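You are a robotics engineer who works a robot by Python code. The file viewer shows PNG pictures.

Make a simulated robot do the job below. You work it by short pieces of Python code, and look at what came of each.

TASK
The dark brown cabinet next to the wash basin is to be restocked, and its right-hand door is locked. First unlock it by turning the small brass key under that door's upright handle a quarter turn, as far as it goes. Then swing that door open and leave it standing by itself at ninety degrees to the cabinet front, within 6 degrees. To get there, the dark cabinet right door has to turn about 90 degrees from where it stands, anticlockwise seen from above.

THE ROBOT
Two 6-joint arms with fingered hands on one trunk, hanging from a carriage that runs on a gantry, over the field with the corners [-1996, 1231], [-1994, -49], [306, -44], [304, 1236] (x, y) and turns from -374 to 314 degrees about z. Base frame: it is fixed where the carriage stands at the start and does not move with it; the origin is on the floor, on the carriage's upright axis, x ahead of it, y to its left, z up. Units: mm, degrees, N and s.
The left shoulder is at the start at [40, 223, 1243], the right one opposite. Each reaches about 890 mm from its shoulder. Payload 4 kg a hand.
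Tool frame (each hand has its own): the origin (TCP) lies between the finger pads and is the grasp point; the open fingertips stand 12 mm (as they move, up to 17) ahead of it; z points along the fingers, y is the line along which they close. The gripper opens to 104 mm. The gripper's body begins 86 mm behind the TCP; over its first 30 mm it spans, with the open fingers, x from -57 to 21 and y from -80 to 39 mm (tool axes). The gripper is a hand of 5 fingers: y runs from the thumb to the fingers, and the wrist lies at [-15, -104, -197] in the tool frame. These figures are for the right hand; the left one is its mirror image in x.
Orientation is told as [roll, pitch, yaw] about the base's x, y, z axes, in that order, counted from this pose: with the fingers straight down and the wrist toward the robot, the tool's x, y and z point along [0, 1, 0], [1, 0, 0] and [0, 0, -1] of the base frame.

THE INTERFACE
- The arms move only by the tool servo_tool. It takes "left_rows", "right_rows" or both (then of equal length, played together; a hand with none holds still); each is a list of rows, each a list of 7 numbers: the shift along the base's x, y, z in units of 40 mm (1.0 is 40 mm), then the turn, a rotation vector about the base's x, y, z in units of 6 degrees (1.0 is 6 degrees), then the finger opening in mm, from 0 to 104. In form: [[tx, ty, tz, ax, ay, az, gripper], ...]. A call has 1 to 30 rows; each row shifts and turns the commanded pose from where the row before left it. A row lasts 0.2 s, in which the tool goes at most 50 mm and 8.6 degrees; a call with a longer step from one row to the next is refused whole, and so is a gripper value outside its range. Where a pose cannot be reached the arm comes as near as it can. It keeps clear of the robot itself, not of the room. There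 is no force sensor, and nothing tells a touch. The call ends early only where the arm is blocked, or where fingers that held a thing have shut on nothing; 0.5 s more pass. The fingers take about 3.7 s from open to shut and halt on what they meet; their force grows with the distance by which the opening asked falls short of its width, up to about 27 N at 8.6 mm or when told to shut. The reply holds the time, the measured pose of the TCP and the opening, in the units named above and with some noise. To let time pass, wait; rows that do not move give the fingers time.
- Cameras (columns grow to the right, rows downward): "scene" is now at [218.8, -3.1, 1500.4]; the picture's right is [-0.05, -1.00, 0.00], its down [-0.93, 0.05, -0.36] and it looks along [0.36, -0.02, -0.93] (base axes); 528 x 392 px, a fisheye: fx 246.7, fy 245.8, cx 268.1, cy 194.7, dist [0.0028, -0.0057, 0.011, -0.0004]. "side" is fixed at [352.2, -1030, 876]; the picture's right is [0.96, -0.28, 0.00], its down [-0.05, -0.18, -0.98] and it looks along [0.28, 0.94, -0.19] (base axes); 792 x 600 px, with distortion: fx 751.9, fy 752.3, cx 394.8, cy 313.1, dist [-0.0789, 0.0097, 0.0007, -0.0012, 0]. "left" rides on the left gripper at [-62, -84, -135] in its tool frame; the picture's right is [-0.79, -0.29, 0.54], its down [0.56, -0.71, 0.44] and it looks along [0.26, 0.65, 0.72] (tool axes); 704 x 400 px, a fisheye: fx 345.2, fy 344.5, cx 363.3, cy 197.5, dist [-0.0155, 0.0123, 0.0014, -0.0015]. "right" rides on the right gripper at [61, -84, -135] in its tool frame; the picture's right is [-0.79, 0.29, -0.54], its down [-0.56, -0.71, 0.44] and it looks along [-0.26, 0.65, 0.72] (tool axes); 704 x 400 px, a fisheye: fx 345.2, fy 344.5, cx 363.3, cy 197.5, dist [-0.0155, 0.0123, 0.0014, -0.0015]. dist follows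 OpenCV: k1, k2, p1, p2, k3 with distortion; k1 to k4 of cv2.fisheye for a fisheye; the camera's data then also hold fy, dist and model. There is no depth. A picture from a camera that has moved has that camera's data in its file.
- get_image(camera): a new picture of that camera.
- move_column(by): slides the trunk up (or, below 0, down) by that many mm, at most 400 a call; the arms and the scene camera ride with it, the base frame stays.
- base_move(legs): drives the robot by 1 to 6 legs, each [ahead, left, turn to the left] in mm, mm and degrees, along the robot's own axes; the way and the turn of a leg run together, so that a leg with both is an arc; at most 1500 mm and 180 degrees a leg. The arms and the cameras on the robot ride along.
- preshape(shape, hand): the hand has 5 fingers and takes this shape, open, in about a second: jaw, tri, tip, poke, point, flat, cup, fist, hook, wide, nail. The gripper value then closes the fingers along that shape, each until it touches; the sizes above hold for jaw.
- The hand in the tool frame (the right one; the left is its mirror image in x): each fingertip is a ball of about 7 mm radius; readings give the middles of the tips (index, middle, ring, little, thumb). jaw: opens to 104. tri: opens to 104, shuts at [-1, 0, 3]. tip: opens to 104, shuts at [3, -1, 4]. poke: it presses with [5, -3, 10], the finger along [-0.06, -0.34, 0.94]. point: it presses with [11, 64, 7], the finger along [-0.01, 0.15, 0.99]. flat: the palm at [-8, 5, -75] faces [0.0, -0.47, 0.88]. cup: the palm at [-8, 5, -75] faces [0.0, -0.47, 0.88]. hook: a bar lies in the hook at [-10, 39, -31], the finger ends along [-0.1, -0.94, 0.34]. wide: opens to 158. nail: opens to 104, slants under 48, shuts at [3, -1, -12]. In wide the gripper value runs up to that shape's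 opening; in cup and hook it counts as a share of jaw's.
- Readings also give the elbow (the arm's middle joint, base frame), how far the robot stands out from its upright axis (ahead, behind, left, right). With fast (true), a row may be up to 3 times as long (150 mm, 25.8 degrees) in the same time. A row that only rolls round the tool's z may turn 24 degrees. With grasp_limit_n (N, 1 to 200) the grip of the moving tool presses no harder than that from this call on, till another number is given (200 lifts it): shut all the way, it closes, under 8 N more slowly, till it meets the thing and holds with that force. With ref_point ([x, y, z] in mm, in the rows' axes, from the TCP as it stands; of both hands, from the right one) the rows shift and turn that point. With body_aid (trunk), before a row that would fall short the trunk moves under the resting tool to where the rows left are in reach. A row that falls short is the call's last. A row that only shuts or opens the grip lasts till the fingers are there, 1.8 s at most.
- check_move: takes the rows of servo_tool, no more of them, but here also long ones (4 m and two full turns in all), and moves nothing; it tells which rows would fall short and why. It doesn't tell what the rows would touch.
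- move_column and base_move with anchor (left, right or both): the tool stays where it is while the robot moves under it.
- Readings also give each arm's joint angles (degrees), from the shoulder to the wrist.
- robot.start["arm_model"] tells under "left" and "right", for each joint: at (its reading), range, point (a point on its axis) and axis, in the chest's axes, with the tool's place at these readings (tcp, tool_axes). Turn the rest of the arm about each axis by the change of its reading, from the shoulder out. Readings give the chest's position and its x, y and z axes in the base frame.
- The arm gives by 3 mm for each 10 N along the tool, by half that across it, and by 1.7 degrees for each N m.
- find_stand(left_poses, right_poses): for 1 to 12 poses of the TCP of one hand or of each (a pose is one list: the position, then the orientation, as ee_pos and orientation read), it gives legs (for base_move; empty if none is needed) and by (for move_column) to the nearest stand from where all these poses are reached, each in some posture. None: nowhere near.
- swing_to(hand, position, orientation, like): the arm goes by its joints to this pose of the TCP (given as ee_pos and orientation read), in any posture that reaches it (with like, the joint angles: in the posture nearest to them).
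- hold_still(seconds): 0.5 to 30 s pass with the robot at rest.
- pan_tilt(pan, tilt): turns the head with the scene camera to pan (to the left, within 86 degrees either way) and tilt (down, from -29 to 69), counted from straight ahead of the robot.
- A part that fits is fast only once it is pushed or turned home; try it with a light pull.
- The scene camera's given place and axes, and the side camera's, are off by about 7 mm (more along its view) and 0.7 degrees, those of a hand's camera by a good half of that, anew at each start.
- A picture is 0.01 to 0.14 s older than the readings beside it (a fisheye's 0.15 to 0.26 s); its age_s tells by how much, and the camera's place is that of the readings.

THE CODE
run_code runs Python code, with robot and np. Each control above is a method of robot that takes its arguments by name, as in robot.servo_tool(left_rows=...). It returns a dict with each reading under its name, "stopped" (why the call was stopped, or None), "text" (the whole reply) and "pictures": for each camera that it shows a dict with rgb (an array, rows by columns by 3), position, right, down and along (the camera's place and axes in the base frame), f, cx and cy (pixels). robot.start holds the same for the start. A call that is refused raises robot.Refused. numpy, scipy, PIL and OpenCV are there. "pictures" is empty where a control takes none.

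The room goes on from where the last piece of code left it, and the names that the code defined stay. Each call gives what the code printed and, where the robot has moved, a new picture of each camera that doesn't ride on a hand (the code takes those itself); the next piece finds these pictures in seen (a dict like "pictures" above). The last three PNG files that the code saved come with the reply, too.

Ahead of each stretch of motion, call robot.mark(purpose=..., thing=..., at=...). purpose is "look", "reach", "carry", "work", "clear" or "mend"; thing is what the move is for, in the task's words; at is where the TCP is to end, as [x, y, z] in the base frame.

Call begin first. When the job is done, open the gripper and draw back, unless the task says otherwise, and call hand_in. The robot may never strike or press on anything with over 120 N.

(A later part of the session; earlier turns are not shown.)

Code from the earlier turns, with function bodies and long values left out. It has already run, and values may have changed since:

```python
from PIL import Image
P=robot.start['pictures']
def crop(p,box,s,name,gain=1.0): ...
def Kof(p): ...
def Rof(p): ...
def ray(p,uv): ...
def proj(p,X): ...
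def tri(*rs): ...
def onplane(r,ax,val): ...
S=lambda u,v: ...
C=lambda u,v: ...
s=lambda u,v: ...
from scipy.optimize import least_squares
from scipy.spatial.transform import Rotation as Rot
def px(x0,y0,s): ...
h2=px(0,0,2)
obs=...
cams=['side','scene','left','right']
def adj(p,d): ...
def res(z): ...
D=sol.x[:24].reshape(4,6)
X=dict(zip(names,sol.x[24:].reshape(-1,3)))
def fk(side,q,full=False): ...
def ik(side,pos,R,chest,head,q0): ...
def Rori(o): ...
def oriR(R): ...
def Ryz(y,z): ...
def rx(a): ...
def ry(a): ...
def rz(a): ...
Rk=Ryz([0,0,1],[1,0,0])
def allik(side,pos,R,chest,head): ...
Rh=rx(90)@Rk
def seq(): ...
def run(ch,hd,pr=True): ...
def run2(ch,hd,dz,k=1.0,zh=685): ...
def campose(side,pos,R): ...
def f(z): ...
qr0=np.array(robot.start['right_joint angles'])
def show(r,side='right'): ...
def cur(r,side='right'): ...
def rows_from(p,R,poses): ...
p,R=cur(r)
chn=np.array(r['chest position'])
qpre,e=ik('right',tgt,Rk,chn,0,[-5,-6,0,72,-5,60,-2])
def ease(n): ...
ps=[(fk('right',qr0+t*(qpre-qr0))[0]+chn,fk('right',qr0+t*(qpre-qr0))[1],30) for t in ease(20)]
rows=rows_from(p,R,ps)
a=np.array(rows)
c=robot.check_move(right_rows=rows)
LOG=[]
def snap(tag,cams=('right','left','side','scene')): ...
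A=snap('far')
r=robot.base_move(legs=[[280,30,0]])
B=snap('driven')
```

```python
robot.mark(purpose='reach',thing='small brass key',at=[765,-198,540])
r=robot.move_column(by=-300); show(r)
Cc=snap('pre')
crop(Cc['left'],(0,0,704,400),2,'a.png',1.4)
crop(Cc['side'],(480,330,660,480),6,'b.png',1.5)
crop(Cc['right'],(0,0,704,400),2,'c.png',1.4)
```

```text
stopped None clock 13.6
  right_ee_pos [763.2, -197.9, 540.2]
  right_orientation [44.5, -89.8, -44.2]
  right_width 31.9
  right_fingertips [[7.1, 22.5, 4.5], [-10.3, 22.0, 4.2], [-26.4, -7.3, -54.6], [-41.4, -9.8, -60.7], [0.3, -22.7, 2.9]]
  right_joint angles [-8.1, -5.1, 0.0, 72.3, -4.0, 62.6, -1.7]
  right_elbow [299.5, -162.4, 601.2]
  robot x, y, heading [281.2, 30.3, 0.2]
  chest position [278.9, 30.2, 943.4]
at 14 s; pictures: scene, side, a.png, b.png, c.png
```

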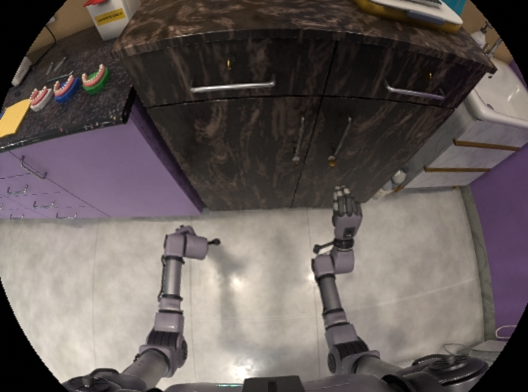

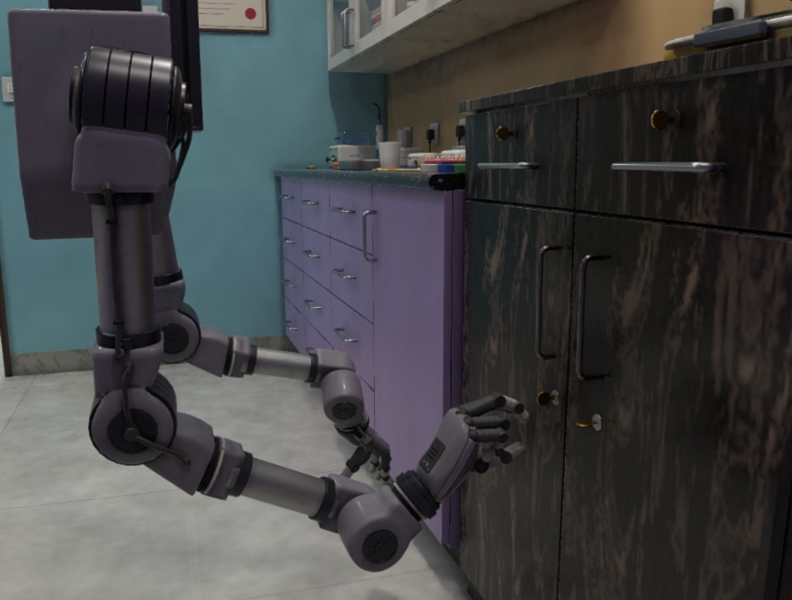

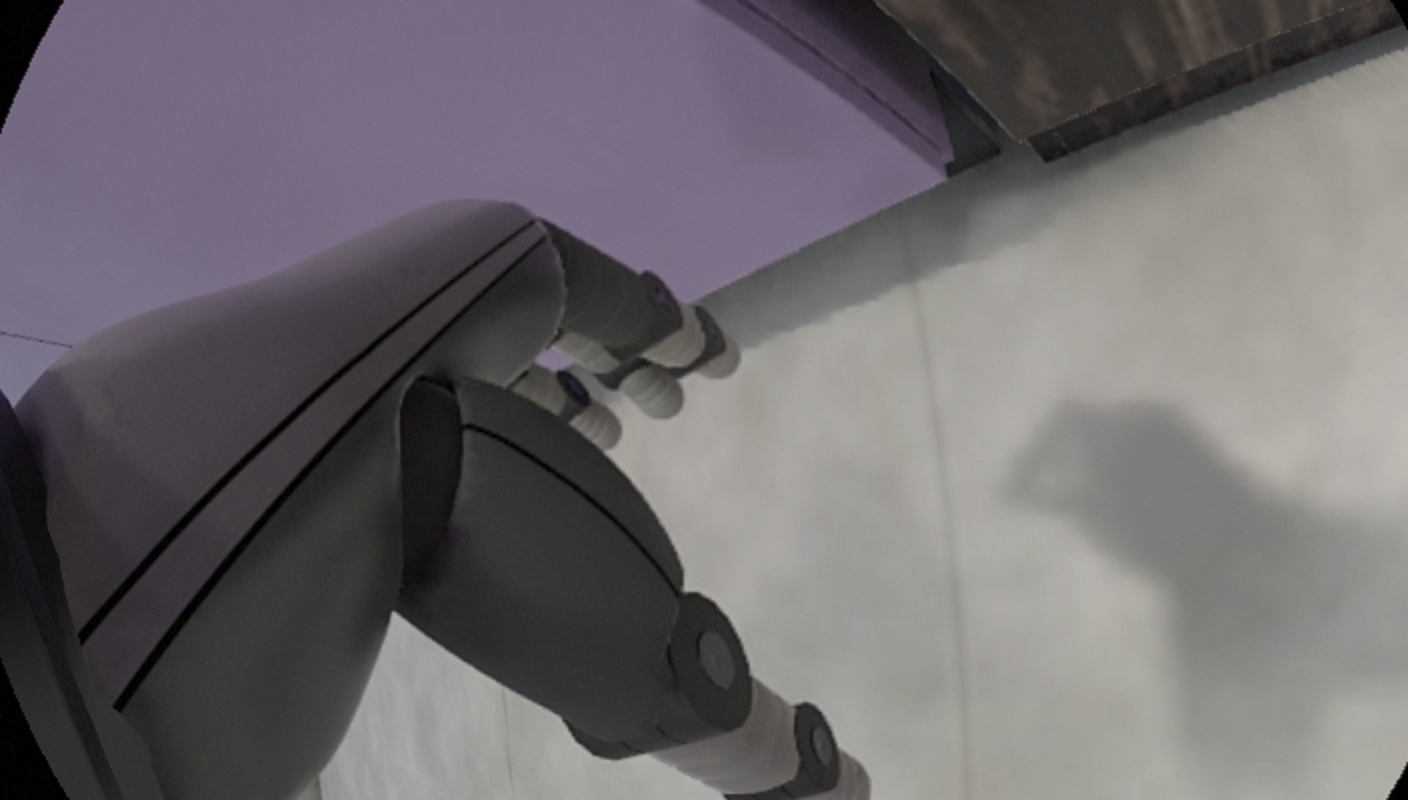

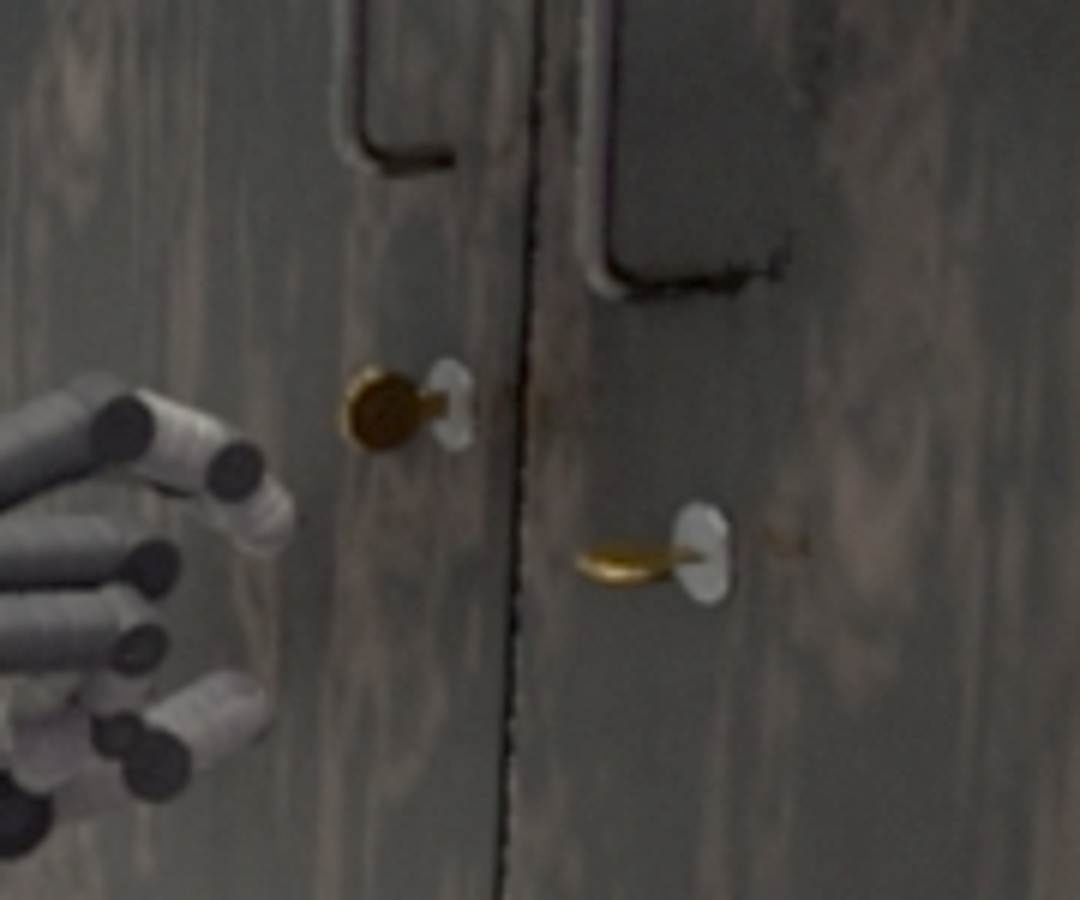

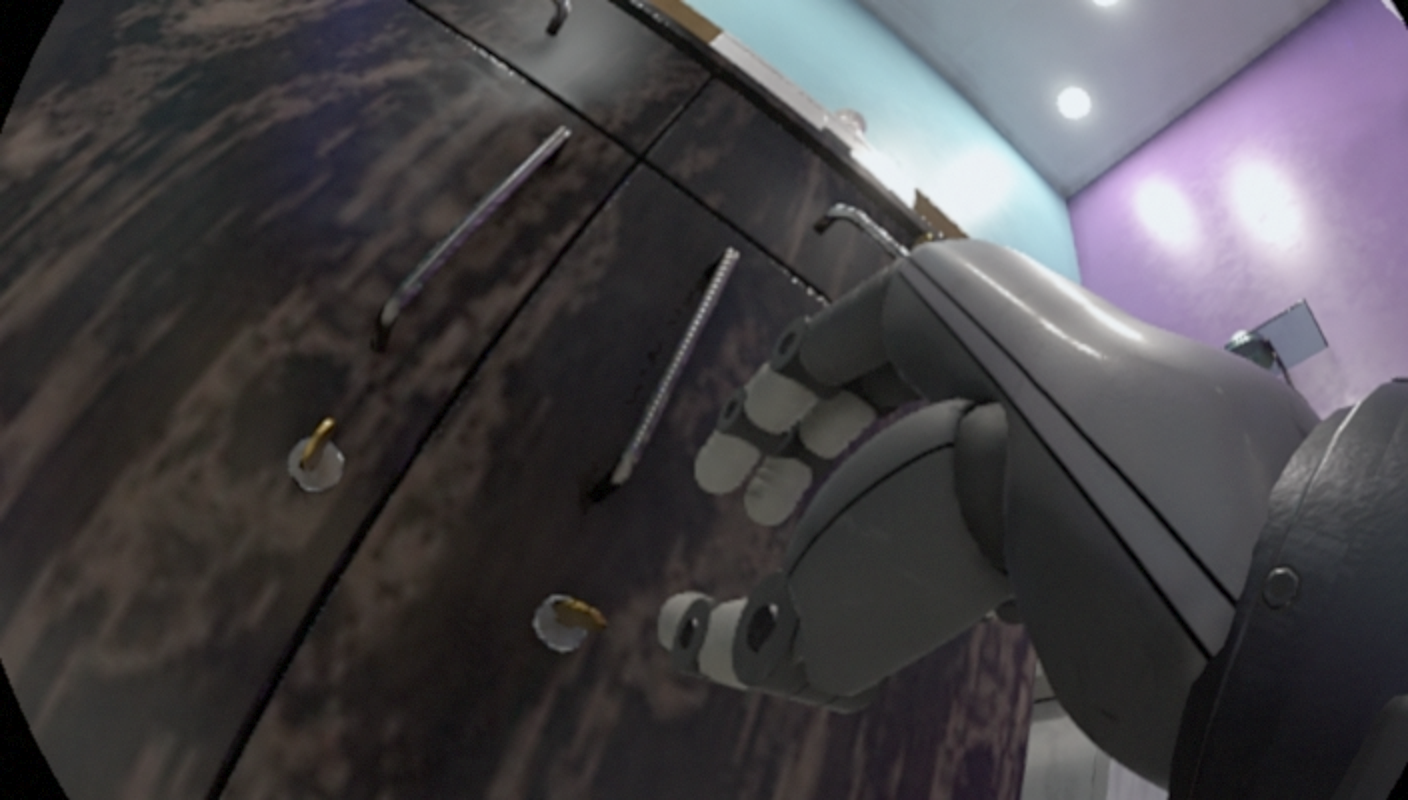

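```python
from PIL import ImageDraw
def tips(r):
    p,R=cur(r); return p+np.array(r['right_fingertips'])@R.T
def overlay(p,box,s,name,balls,gain=1.5):
    crop(p,box,s,name,gain); im=Image.open(name); d=ImageDraw.Draw(im)
    for x,rad in balls:
        x=np.array(x,float); v=x-p['position']; v/=np.linalg.norm(v); a=np.cross(v,[0,0,1]);a/=np.linalg.norm(a);b=np.cross(v,a)
        t=np.linspace(0,2*np.pi,40); uv=proj(p,x+rad*(np.outer(np.cos(t),a)+np.outer(np.sin(t),b)))
        uv=(uv+.5-box[:2])*s-.5; d.line([tuple(z) for z in uv],fill=(0,255,0),width=1)
    im.save(name)
T=tips(r); balls=[(T[i],7) for i in (0,1,4)]+[(X['keyR'],1),(X['roseR'],1),(X['keyL'],1),(X['roseL'],1),(X['hRb'],1)]
overlay(adj(Cc['right'],D[3]),(250,200,420,350),8,'a.png',balls)
overlay(adj(Cc['side'],D[0]),(490,370,620,470),10,'b.png',balls)
overlay(adj(Cc['scene'],D[1]),(280,100,380,220),10,'c.png',balls)
print(Cc['right']['position'],cur(r)[0]+cur(r)[1]@[61,-84,-135])
```

```text
[ 627.1 -136.5  458. ] [ 627.67285531 -137.40386279  456.68586685]
at 14 s; pictures: a.png, b.png, c.png
```

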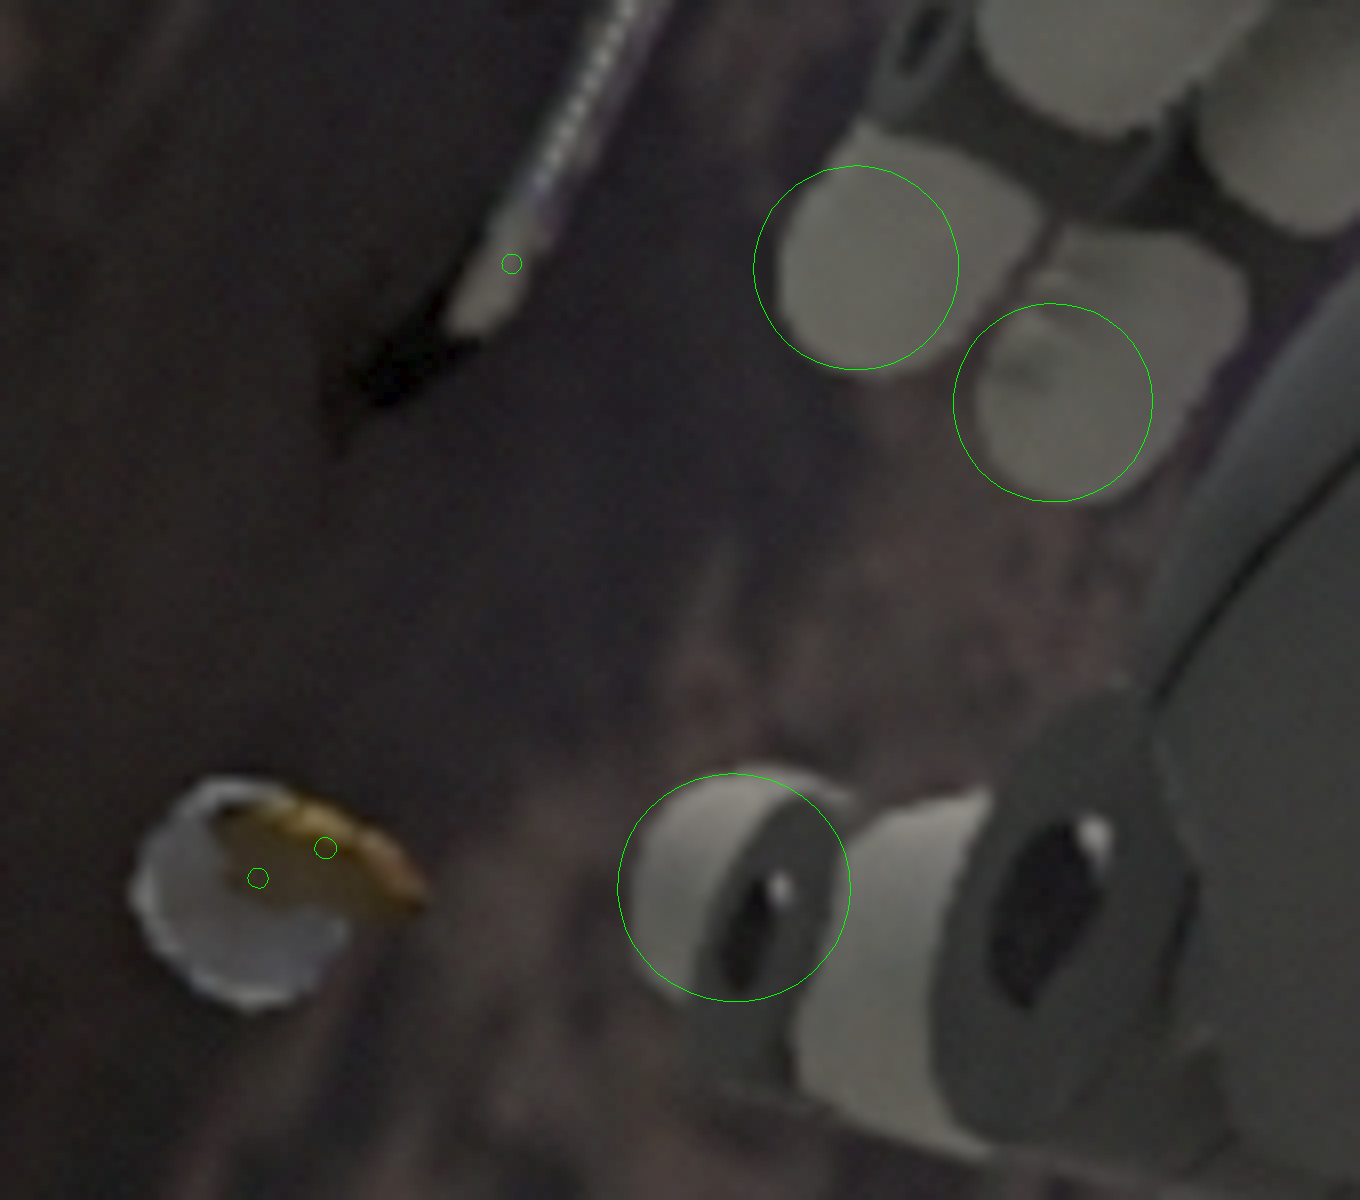

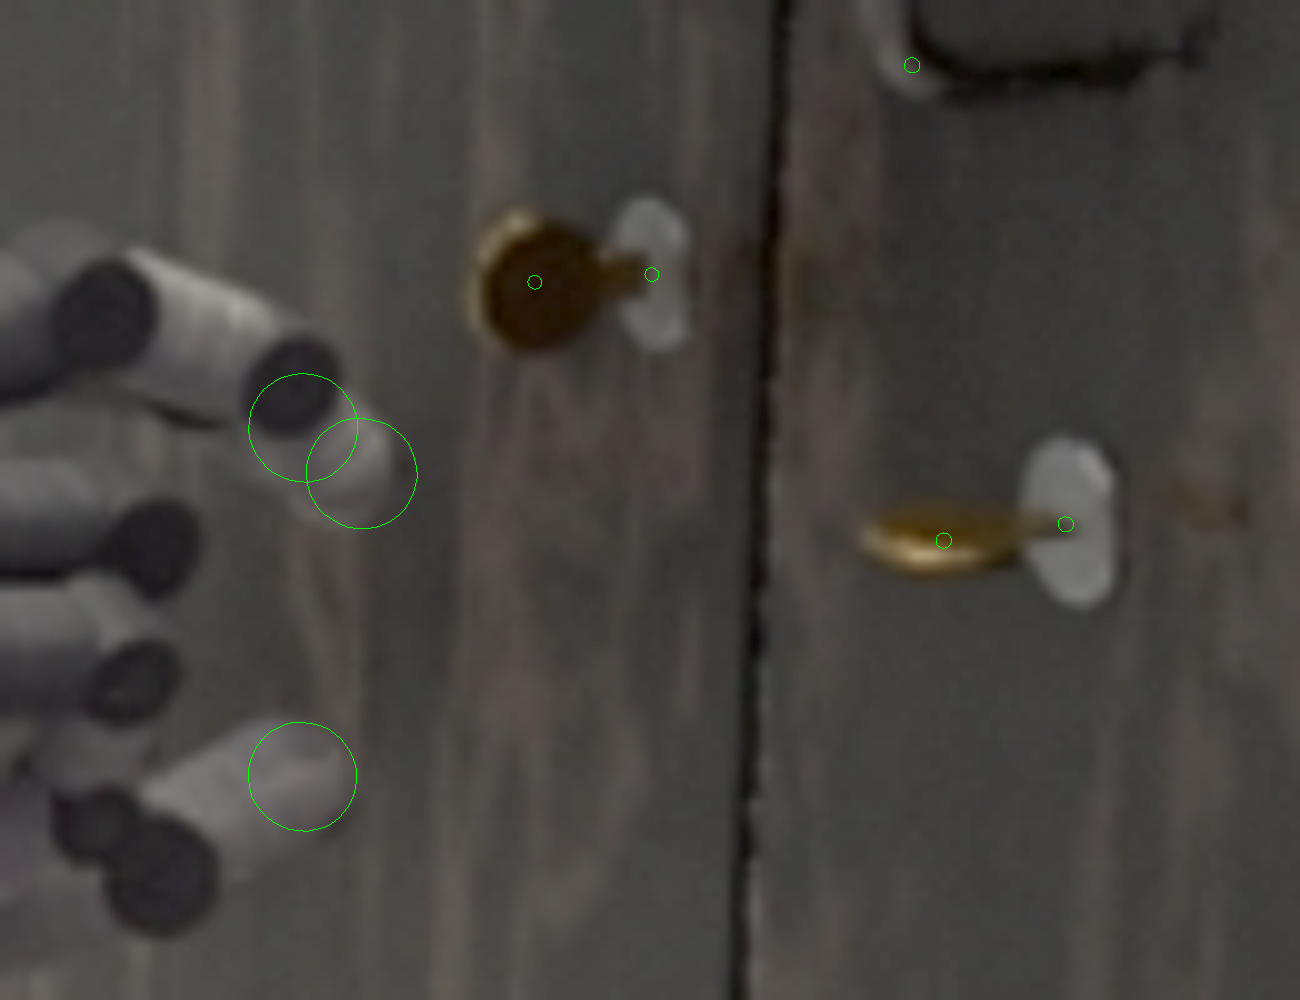

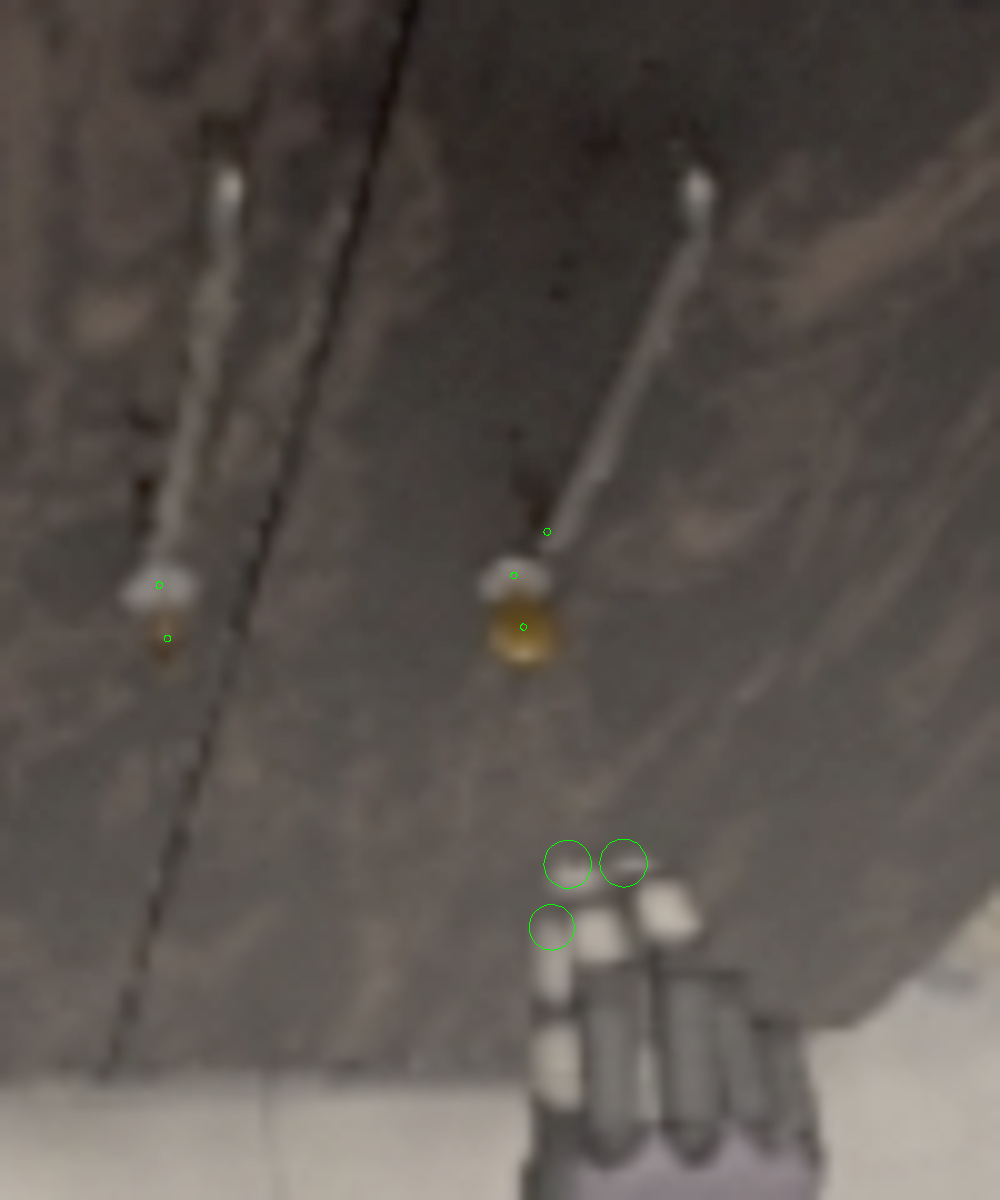

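```python
a8=px(250,200,8); c10=px(280,100,10)
OB=[(n,c,P[c],uv,0.6) for n in obs for c,uv in obs[n].items() if n!='BR']
OB+=[('keyR','right',Cc['right'],a8(316,858),1.),('roseR','right',Cc['right'],a8(241,891),.8),('roseL','right',Cc['right'],h2(316,464),.8),('keyL','right',Cc['right'],h2(318,441),1.2),
('cross','right',Cc['right'],h2(640,159),.8),('cross','right',B['right'],h2(345,562),1.),('dkL','right',B['right'],h2(192,109),1.),('hLt','right',Cc['right'],h2(565,132),1.5),('hRt','right',Cc['right'],h2(733,254),1.5),('hRb','right',Cc['right'],h2(623,472),2),('hLt','right',B['right'],h2(169,612),2),
('keyR','scene',Cc['scene'],c10(524,632),.6),('roseR','scene',Cc['scene'],c10(515,582),.6),('roseL','scene',Cc['scene'],c10(160,588),.6),('hRt','scene',Cc['scene'],c10(697,190),.8),('hLt','scene',Cc['scene'],c10(229,190),.8)]
def bundle(OB,FIX=[]):
    nm=sorted({o[0] for o in OB})
    X0=np.array([X[n] if n in X else tri(*[ray(o[2],o[3]) for o in OB if o[0]==n])[0] for n in nm])
    def res(z):
        Dd=z[:24].reshape(4,6); Xx=dict(zip(nm,z[24:].reshape(-1,3))); rr=[]
        for n,c,p,uv,sg in OB: rr+=list((proj(adj(p,Dd[cams.index(c)]),Xx[n])[0]-uv)/sg)
        for x,c,p,uv,sg in FIX: rr+=list((proj(adj(p,Dd[cams.index(c)]),x)[0]-uv)/sg)
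        for n in nm:
            if n.startswith('floor'): rr.append(Xx[n][2]/2)
        for i,c in enumerate(cams):
            k=1 if i<2 else .6
            rr+=list(Dd[i,:3]/(np.array([4,4,9])*k))+list(Dd[i,3:]/(.45*k))
        return np.array(rr)
    s=least_squares(res,np.r_[D.ravel(),X0.ravel()],loss='soft_l1',max_nfev=40)
    return s.x[:24].reshape(4,6),dict(zip(nm,s.x[24:].reshape(-1,3))),s.cost
D2,X2,cst=bundle(OB); print(D2.round(2),cst)
for n in X2: print(n,X2[n].round(1))
b10=px(490,370,10)
for i,ua,ub in [(0,(880,272),None),(1,(1075,405),(340,470)),(4,(745,886),(290,775))]:
    print(i,(proj(adj(Cc['right'],D2[3]),T[i])[0]-a8(*ua)).round(1), None if ub is None else (proj(adj(Cc['side'],D2[0]),T[i])[0]-b10(*ub)).round(1))
p,R=cur(r)
for sgn in (1,-1):
    ps=[([856,-197,540],Rk,30)]+[([856,-197,540],rx(sgn*a)@Rk,0) for a in range(10,111,10)]
    print(robot.check_move(right_rows=rows_from(p,R,ps))['text'])
```

```text
[[-1.93  0.63 -0.61 -0.13  0.25  0.48]
 [-0.04 -3.05  3.62  0.57  0.44  0.25]
 [ 0.29 -0.29 13.75 -0.1  -0.19 -0.18]
 [ 1.93 -3.07 -5.59  0.06 -0.11  0.01]] 17.709948112175574
TL [882.2 279.1 815.3]
TR [ 879.4 -506.1  814.3]
cross [ 883.7 -113.6  815.3]
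dkL [860.3  74.6 926.2]
dkR [ 860.  -326.9  925.2]
floorL [902.8 287.5   0.1]
floorR [ 904.4 -507.1   -0.1]
gapB [ 886.5 -114.4   61.6]
hLb [858.3 -73.8 603.5]
hLt [858.9 -73.6 760.2]
hRb [ 858.4 -189.7  603.4]
hRt [ 858.3 -189.3  759. ]
keyL [860.3 -84.  542. ]
keyR [ 861.1 -198.3  540.4]
roseL [880.  -83.9 540.9]
roseR [ 880.1 -198.   540.2]
0 [-4.4  1.6] None
1 [-4.2  1.7] [0.4 1. ]
4 [-2.8  2.4] [-0.3  0.9]
right hand would fall short: row 6, 7, 8, 9, 10, 11, 12 (row 6: the arm would meet the robot's body; short by 1.0 mm and 13.0 degrees; the last pose is in reach with the trunk moved by 50.0 mm; with body_aid the robot looks for a place from which the rows are in reach)
right fingertips at the last pose, as now bent (base frame): [[860.0, -220.0, 539.0], [860.0, -214.0, 523.0], [801.0, -182.0, 518.0], [795.0, -173.0, 504.0], [859.0, -175.0, 548.0]]
every row is in reach
right fingertips at the last pose, as now bent (base frame): [[860.0, -179.0, 526.0], [860.0, -173.0, 542.0], [801.0, -195.0, 567.0], [795.0, -192.0, 583.0], [859.0, -219.0, 548.0]]
at 14 s; pictures: scene, side
```

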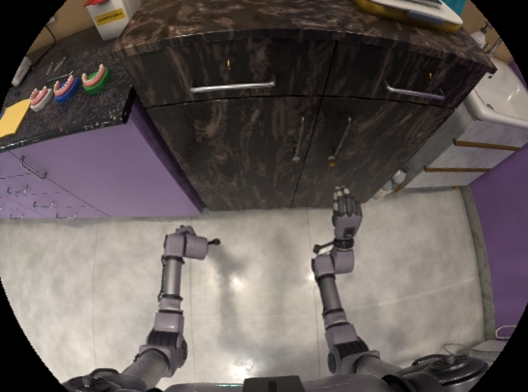

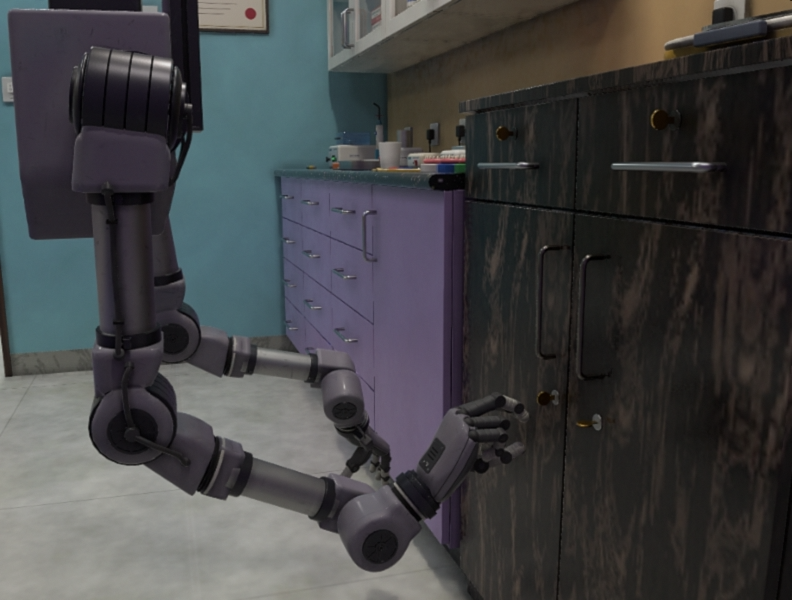

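```python
H=np.array([888.,-508,0])
def run3(ch,hd,dz,y0,y1,zh=685,key=True):
    q=[11,-8,0,55,-4,61,-5]; ch=np.array(ch,float); Hb_=np.array([858,-189,zh])
    L=[(f'k{a}',[857,-197,540],rx(a)@Rk) for a in (0,30,50,70,90,110)]+[('up',[810,-189,zh],rz(y0)@Rh)]+[(f'd{a}',H+rz(a)@(Hb_-H),rz(y0+(y1-y0)*a/90)@Rh) for a in (0,8,15,30,45,60,75,92)]
    L+=[('out',H+rz(90)@(Hb_-H)-rz(y1)@[45,0,0],rz(y1)@Rh)]
    for n,p,R in L:
        if n=='up': ch=ch+[0,0,dz]
        q,e=ik('right',p,R,ch,hd,q)
        pts=fk('right',q,True)[2]
        if key or n[0]!='k': print(n,q.round(0),round(e,1),(rz(hd)@pts[3]+ch).round(0),(rz(hd)@pts[5]+ch).round(0))
for a in [([280,110,943],0,0,0,65),([280,110,943],0,70,5,60),([280,30,943],10,0,0,70),([280,30,943],10,80,0,70),([280,0,943],15,80,0,80)]:
    print(a);run3(*a)
```

```text
([280, 110, 943], 0, 0, 0, 65)
k0 [ 9.  4.  0. 51.  2. 66.  3.] 0.0 [ 406. -135.  609.] [ 660. -212.  435.]
k30 [ 7. -1.  0. 62. 20. 57. 12.] 0.0 [ 391. -104.  605.] [ 660. -158.  442.]
k50 [ 4. -4.  0. 72. 36. 48. 13.] 0.0 [375. -88. 603.] [ 660. -127.  461.]
k70 [ 1. -5.  0. 84. 60. 39.  6.] 0.0 [359. -83. 601.] [ 660. -104.  490.]
k90 [-1. -3.  0. 94. 92. 37. -6.] 0.0 [346. -98. 599.] [660. -92. 525.]
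k110 [ -1.   2.   0. 100. 122.  41. -12.] 0.0 [ 342. -126.  598.] [660. -94. 562.]
up [ -8.   1.   0. 126. 123.  46. -41.] 0.0 [ 302. -121.  598.] [613. -84. 670.]
d0 [ -0.   1.   0. 118. 123.  46. -41.] 0.0 [ 349. -120.  599.] [661. -84. 670.]
d8 [ -9.  10.   0. 126. 132.  46. -40.] 0.0 [ 299. -175.  604.] [ 607. -112.  670.]
d15 [-16.  22.   0. 132. 136.  47. -33.] 0.0 [ 261. -240.  627.] [ 563. -142.  670.]
d30 [-36.  55.   0. 139. 130.  54.   3.] 0.0 [ 228. -396.  767.] [ 481. -222.  670.]
d45 [-66.  90.   0. 134. 109.  78.  43.] 23.7 [ 330. -457.  914.] [ 428. -307.  647.]
d60 [-66.  76.   0. 110.  76.  67.  74.] 62.8 [ 258. -447.  882.] [ 406. -432.  596.]
d75 [-66.  77.   0.  82.  55.  77. 106.] 47.6 [ 263. -449.  884.] [ 390. -577.  619.]
d92 [-29.  65.   0.  40.  10.  89. 143.] 0.0 [ 276. -424.  800.] [ 396. -688.  670.]
out [ -3.  60.   0.  10. -11. 105. 149.] 3.4 [ 340. -412.  772.] [ 371. -710.  672.]
([280, 110, 943], 0, 70, 5, 60)
k0 [ 9.  4.  0. 51.  2. 66.  3.] 0.0 [ 406. -135.  609.] [ 660. -212.  435.]
k30 [ 7. -1.  0. 62. 20. 57. 12.] 0.0 [ 391. -104.  605.] [ 660. -158.  442.]
k50 [ 4. -4.  0. 72. 36. 48. 13.] 0.0 [375. -88. 603.] [ 660. -127.  461.]
k70 [ 1. -5.  0. 84. 60. 39.  6.] 0.0 [359. -83. 601.] [ 660. -104.  490.]
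k90 [-1. -3.  0. 94. 92. 37. -6.] 0.0 [346. -98. 599.] [660. -92. 525.]
k110 [ -1.   2.   0. 100. 122.  41. -12.] 0.0 [ 342. -126.  598.] [660. -94. 562.]
up [-11.   3.   0. 117. 116.  37. -27.] 0.0 [ 284. -133.  670.] [ 604. -102.  670.]
d0 [ -3.   3.   0. 109. 116.  36. -28.] 0.0 [ 332. -131.  668.] [ 652. -102.  670.]
d8 [-11.  10.   0. 117. 123.  35. -27.] 0.0 [ 283. -172.  675.] [ 602. -127.  670.]
d15 [-18.  18.   0. 122. 125.  34. -22.] 0.0 [ 245. -217.  692.] [ 560. -155.  670.]
d30 [-35.  38.   0. 128. 117.  36.   5.] 0.0 [ 192. -327.  774.] [ 480. -229.  670.]
d45 [-54.  61.   0. 125.  96.  49.  42.] 0.0 [ 204. -415.  892.] [ 419. -322.  670.]
d60 [-66.  72.   0. 110.  76.  61.  72.] 11.4 [ 235. -440.  942.] [ 384. -427.  657.]
d75 [-66.  73.   0.  88.  57.  68.  98.] 2.8 [ 239. -442.  944.] [ 367. -543.  667.]
d92 [  0.  53.   0.   9. -14. 100. 143.] 1.1 [ 350. -388.  807.] [ 383. -671.  671.]
out [ -5.  54.   0.  10.  -9. 100. 143.] 16.0 [ 331. -393.  811.] [ 353. -679.  680.]
([280, 30, 943], 10, 0, 0, 70)
k0 [-0.  2.  0. 66. 11. 62. -9.] 0.0 [ 388. -191.  599.] [ 660. -212.  435.]
k30 [-0. -3.  0. 72. 28. 58.  0.] 0.0 [ 382. -159.  599.] [ 660. -158.  442.]
k50 [-2. -6.  0. 80. 43. 53.  2.] 0.0 [ 371. -145.  600.] [ 660. -127.  461.]
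k70 [-4. -7.  0. 90. 63. 48.  0.] 0.0 [ 359. -139.  600.] [ 660. -104.  490.]
k90 [-5. -6.  0. 99. 87. 46. -5.] 0.0 [ 351. -149.  599.] [660. -92. 525.]
k110 [ -6.  -2.   0. 105. 113.  49.  -7.] 0.0 [ 350. -173.  598.] [660. -94. 562.]
up [-13.  -9.   0. 131. 108.  47. -38.] 0.0 [ 302. -138.  605.] [613. -84. 670.]
d0 [ -5.  -5.   0. 123. 111.  51. -38.] 0.0 [ 354. -152.  599.] [661. -84. 670.]
d8 [-14.   2.   0. 132. 119.  49. -38.] 0.0 [ 305. -202.  602.] [ 607. -114.  670.]
d15 [-23.  11.   0. 138. 125.  50. -33.] 0.0 [ 269. -268.  620.] [ 562. -145.  670.]
d30 [-43.  40.   0. 144. 119.  55.  -3.] 11.9 [ 242. -429.  730.] [ 485. -231.  657.]
d45 [-66.  67.   0. 142. 102.  71.  28.] 28.5 [ 302. -513.  860.] [ 432. -309.  647.]
d60 [-66.  57.   0. 117.  67.  63.  66.] 85.3 [ 250. -494.  838.] [ 418. -425.  573.]
d75 [-66.  63.   0.  85.  46.  79. 101.] 85.7 [ 281. -506.  851.] [ 413. -594.  572.]
d92 [-66.  69.   0.  59.  39.  95. 121.] 28.5 [ 317. -517.  866.] [ 420. -723.  644.]
out [-66.  68.   0.  54.  39.  97. 124.] 17.4 [ 310. -515.  863.] [ 394. -744.  655.]
([280, 30, 943], 10, 80, 0, 70)
k0 [-0.  2.  0. 66. 11. 62. -9.] 0.0 [ 388. -191.  599.] [ 660. -212.  435.]
k30 [-0. -3.  0. 72. 28. 58.  0.] 0.0 [ 382. -159.  599.] [ 660. -158.  442.]
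k50 [-2. -6.  0. 80. 43. 53.  2.] 0.0 [ 371. -145.  600.] [ 660. -127.  461.]
k70 [-4. -7.  0. 90. 63. 48.  0.] 0.0 [ 359. -139.  600.] [ 660. -104.  490.]
k90 [-5. -6.  0. 99. 87. 46. -5.] 0.0 [ 351. -149.  599.] [660. -92. 525.]
k110 [ -6.  -2.   0. 105. 113.  49.  -7.] 0.0 [ 350. -173.  598.] [660. -94. 562.]
up [-14. -10.   0. 118.  94.  44. -19.] 0.0 [ 295. -135.  687.] [613. -84. 670.]
d0 [ -6.  -6.   0. 111.  98.  46. -20.] 0.0 [ 344. -146.  680.] [661. -84. 670.]
d8 [-16.  -2.   0. 120. 104.  42. -21.] 0.0 [ 292. -182.  684.] [ 607. -114.  670.]
d15 [-24.   4.   0. 126. 108.  39. -18.] 0.0 [ 252. -228.  697.] [ 562. -145.  670.]
d30 [-42.  24.   0. 133. 106.  40.   2.] 0.0 [ 200. -355.  769.] [ 480. -229.  670.]
d45 [-61.  48.   0. 131.  90.  50.  35.] 0.0 [ 218. -465.  883.] [ 420. -331.  670.]
d60 [-66.  53.   0. 112.  62.  57.  70.] 27.8 [ 229. -483.  910.] [ 396. -442.  638.]
d75 [-66.  58.   0.  87.  44.  71.  98.] 26.3 [ 258. -497.  921.] [ 389. -575.  639.]
d92 [-47.  57.   0.  49.  19.  90. 127.] 0.0 [ 293. -487.  873.] [ 409. -703.  670.]
out [-36.  54.   0.  31.  12.  99. 134.] 0.0 [ 313. -472.  840.] [ 388. -730.  670.]
([280, 0, 943], 15, 80, 0, 80)
k0 [ -4.   2.   0.  71.  15.  62. -15.] 0.0 [ 386. -217.  598.] [ 660. -212.  435.]
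k30 [-3. -3.  0. 76. 33. 60. -5.] 0.0 [ 382. -185.  598.] [ 660. -158.  442.]
k50 [-4. -6.  0. 83. 47. 56. -2.] 0.0 [ 373. -171.  599.] [ 660. -127.  461.]
k70 [-5. -7.  0. 92. 65. 52. -2.] 0.0 [ 364. -166.  600.] [ 660. -104.  490.]
k90 [ -7.  -6.   0. 100.  87.  51.  -4.] 0.0 [ 357. -174.  599.] [660. -92. 525.]
k110 [ -8.  -2.   0. 107. 110.  54.  -5.] 0.0 [ 357. -197.  598.] [660. -94. 562.]
up [-16. -11.   0. 119.  91.  48. -17.] 0.0 [ 299. -155.  690.] [613. -84. 670.]
d0 [ -8.  -7.   0. 113.  95.  51. -19.] 0.0 [ 350. -170.  680.] [661. -84. 670.]
d8 [-18.  -3.   0. 122. 101.  45. -19.] 0.0 [ 296. -207.  687.] [ 605. -117.  670.]
d15 [-27.   3.   0. 128. 105.  42. -16.] 0.0 [ 257. -256.  703.] [ 560. -151.  670.]
d30 [-45.  23.   0. 134. 102.  41.   5.] 0.0 [ 212. -386.  779.] [ 479. -242.  670.]
d45 [-65.  45.   0. 131.  84.  51.  38.] 0.0 [ 239. -494.  892.] [ 423. -350.  670.]
d60 [-66.  46.   0. 108.  51.  58.  76.] 37.8 [ 242. -498.  898.] [ 409. -466.  626.]
d75 [-66.  54.   0.  83.  36.  76. 102.] 32.5 [ 282. -518.  913.] [ 410. -603.  632.]
d92 [-49.  55.   0.  46.  15.  98. 126.] 0.0 [ 326. -512.  873.] [ 439. -729.  670.]
out [-30.  52.   0.  17.   3. 112. 134.] 0.0 [ 369. -486.  822.] [ 424. -758.  670.]
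at 14 s; pictures: none, as the robot has not moved
```

```python
k4=px(200,200,4)
SA=adj(A['scene'],D2[1]);SB=adj(B['scene'],D2[1])
print('knob',tri(ray(SA,k4(1037,277)),ray(SB,k4(1097,626))))
print('caster',tri(ray(SA,k4(280,516)),ray(SB,k4(310,685))))
print('headrest low',tri(ray(SA,k4(1045,333)),ray(SB,k4(1110,690))))
for uv in [(675,530),(780,445),(880,383),(960,348),(1030,328)]:
    print(uv,[onplane(ray(SA,k4(*uv)),1,y).tolist() for y in (-380,-450,-520,-600)])
crop(B['scene'],(400,290,528,392),10,'a.png',1.2)
crop(A['scene'],(350,230,528,392),7,'b.png',1.2)
crop(Cc['scene'],(350,260,528,392),7,'c.png',1.2)
```

```text
knob (array([ 192.7, -552.2,  924. ]), [1.7, 1.7])
caster (array([-26.5,  -4.6,  -9.1]), [0.8, 0.8])
headrest low (array([ 155.1, -527.9,  955.9]), [6.1, 6.1])
(675, 530) [[3.5, -380.0, 569.4], [-37.3, -450.0, 396.9], [-78.0, -520.0, 224.4], [-124.6, -600.0, 27.2]]
(780, 445) [[105.0, -380.0, 797.7], [83.1, -450.0, 667.5], [61.1, -520.0, 537.4], [36.1, -600.0, 388.7]]
(880, 383) [[152.5, -380.0, 942.9], [139.4, -450.0, 839.7], [126.3, -520.0, 736.6], [111.3, -600.0, 618.7]]
(960, 348) [[170.5, -380.0, 1029.7], [160.8, -450.0, 942.7], [151.0, -520.0, 855.6], [139.9, -600.0, 756.2]]
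(1030, 328) [[176.9, -380.0, 1091.3], [168.3, -450.0, 1015.8], [159.7, -520.0, 940.2], [149.9, -600.0, 853.9]]
at 14 s; pictures: a.png, b.png, c.png
```

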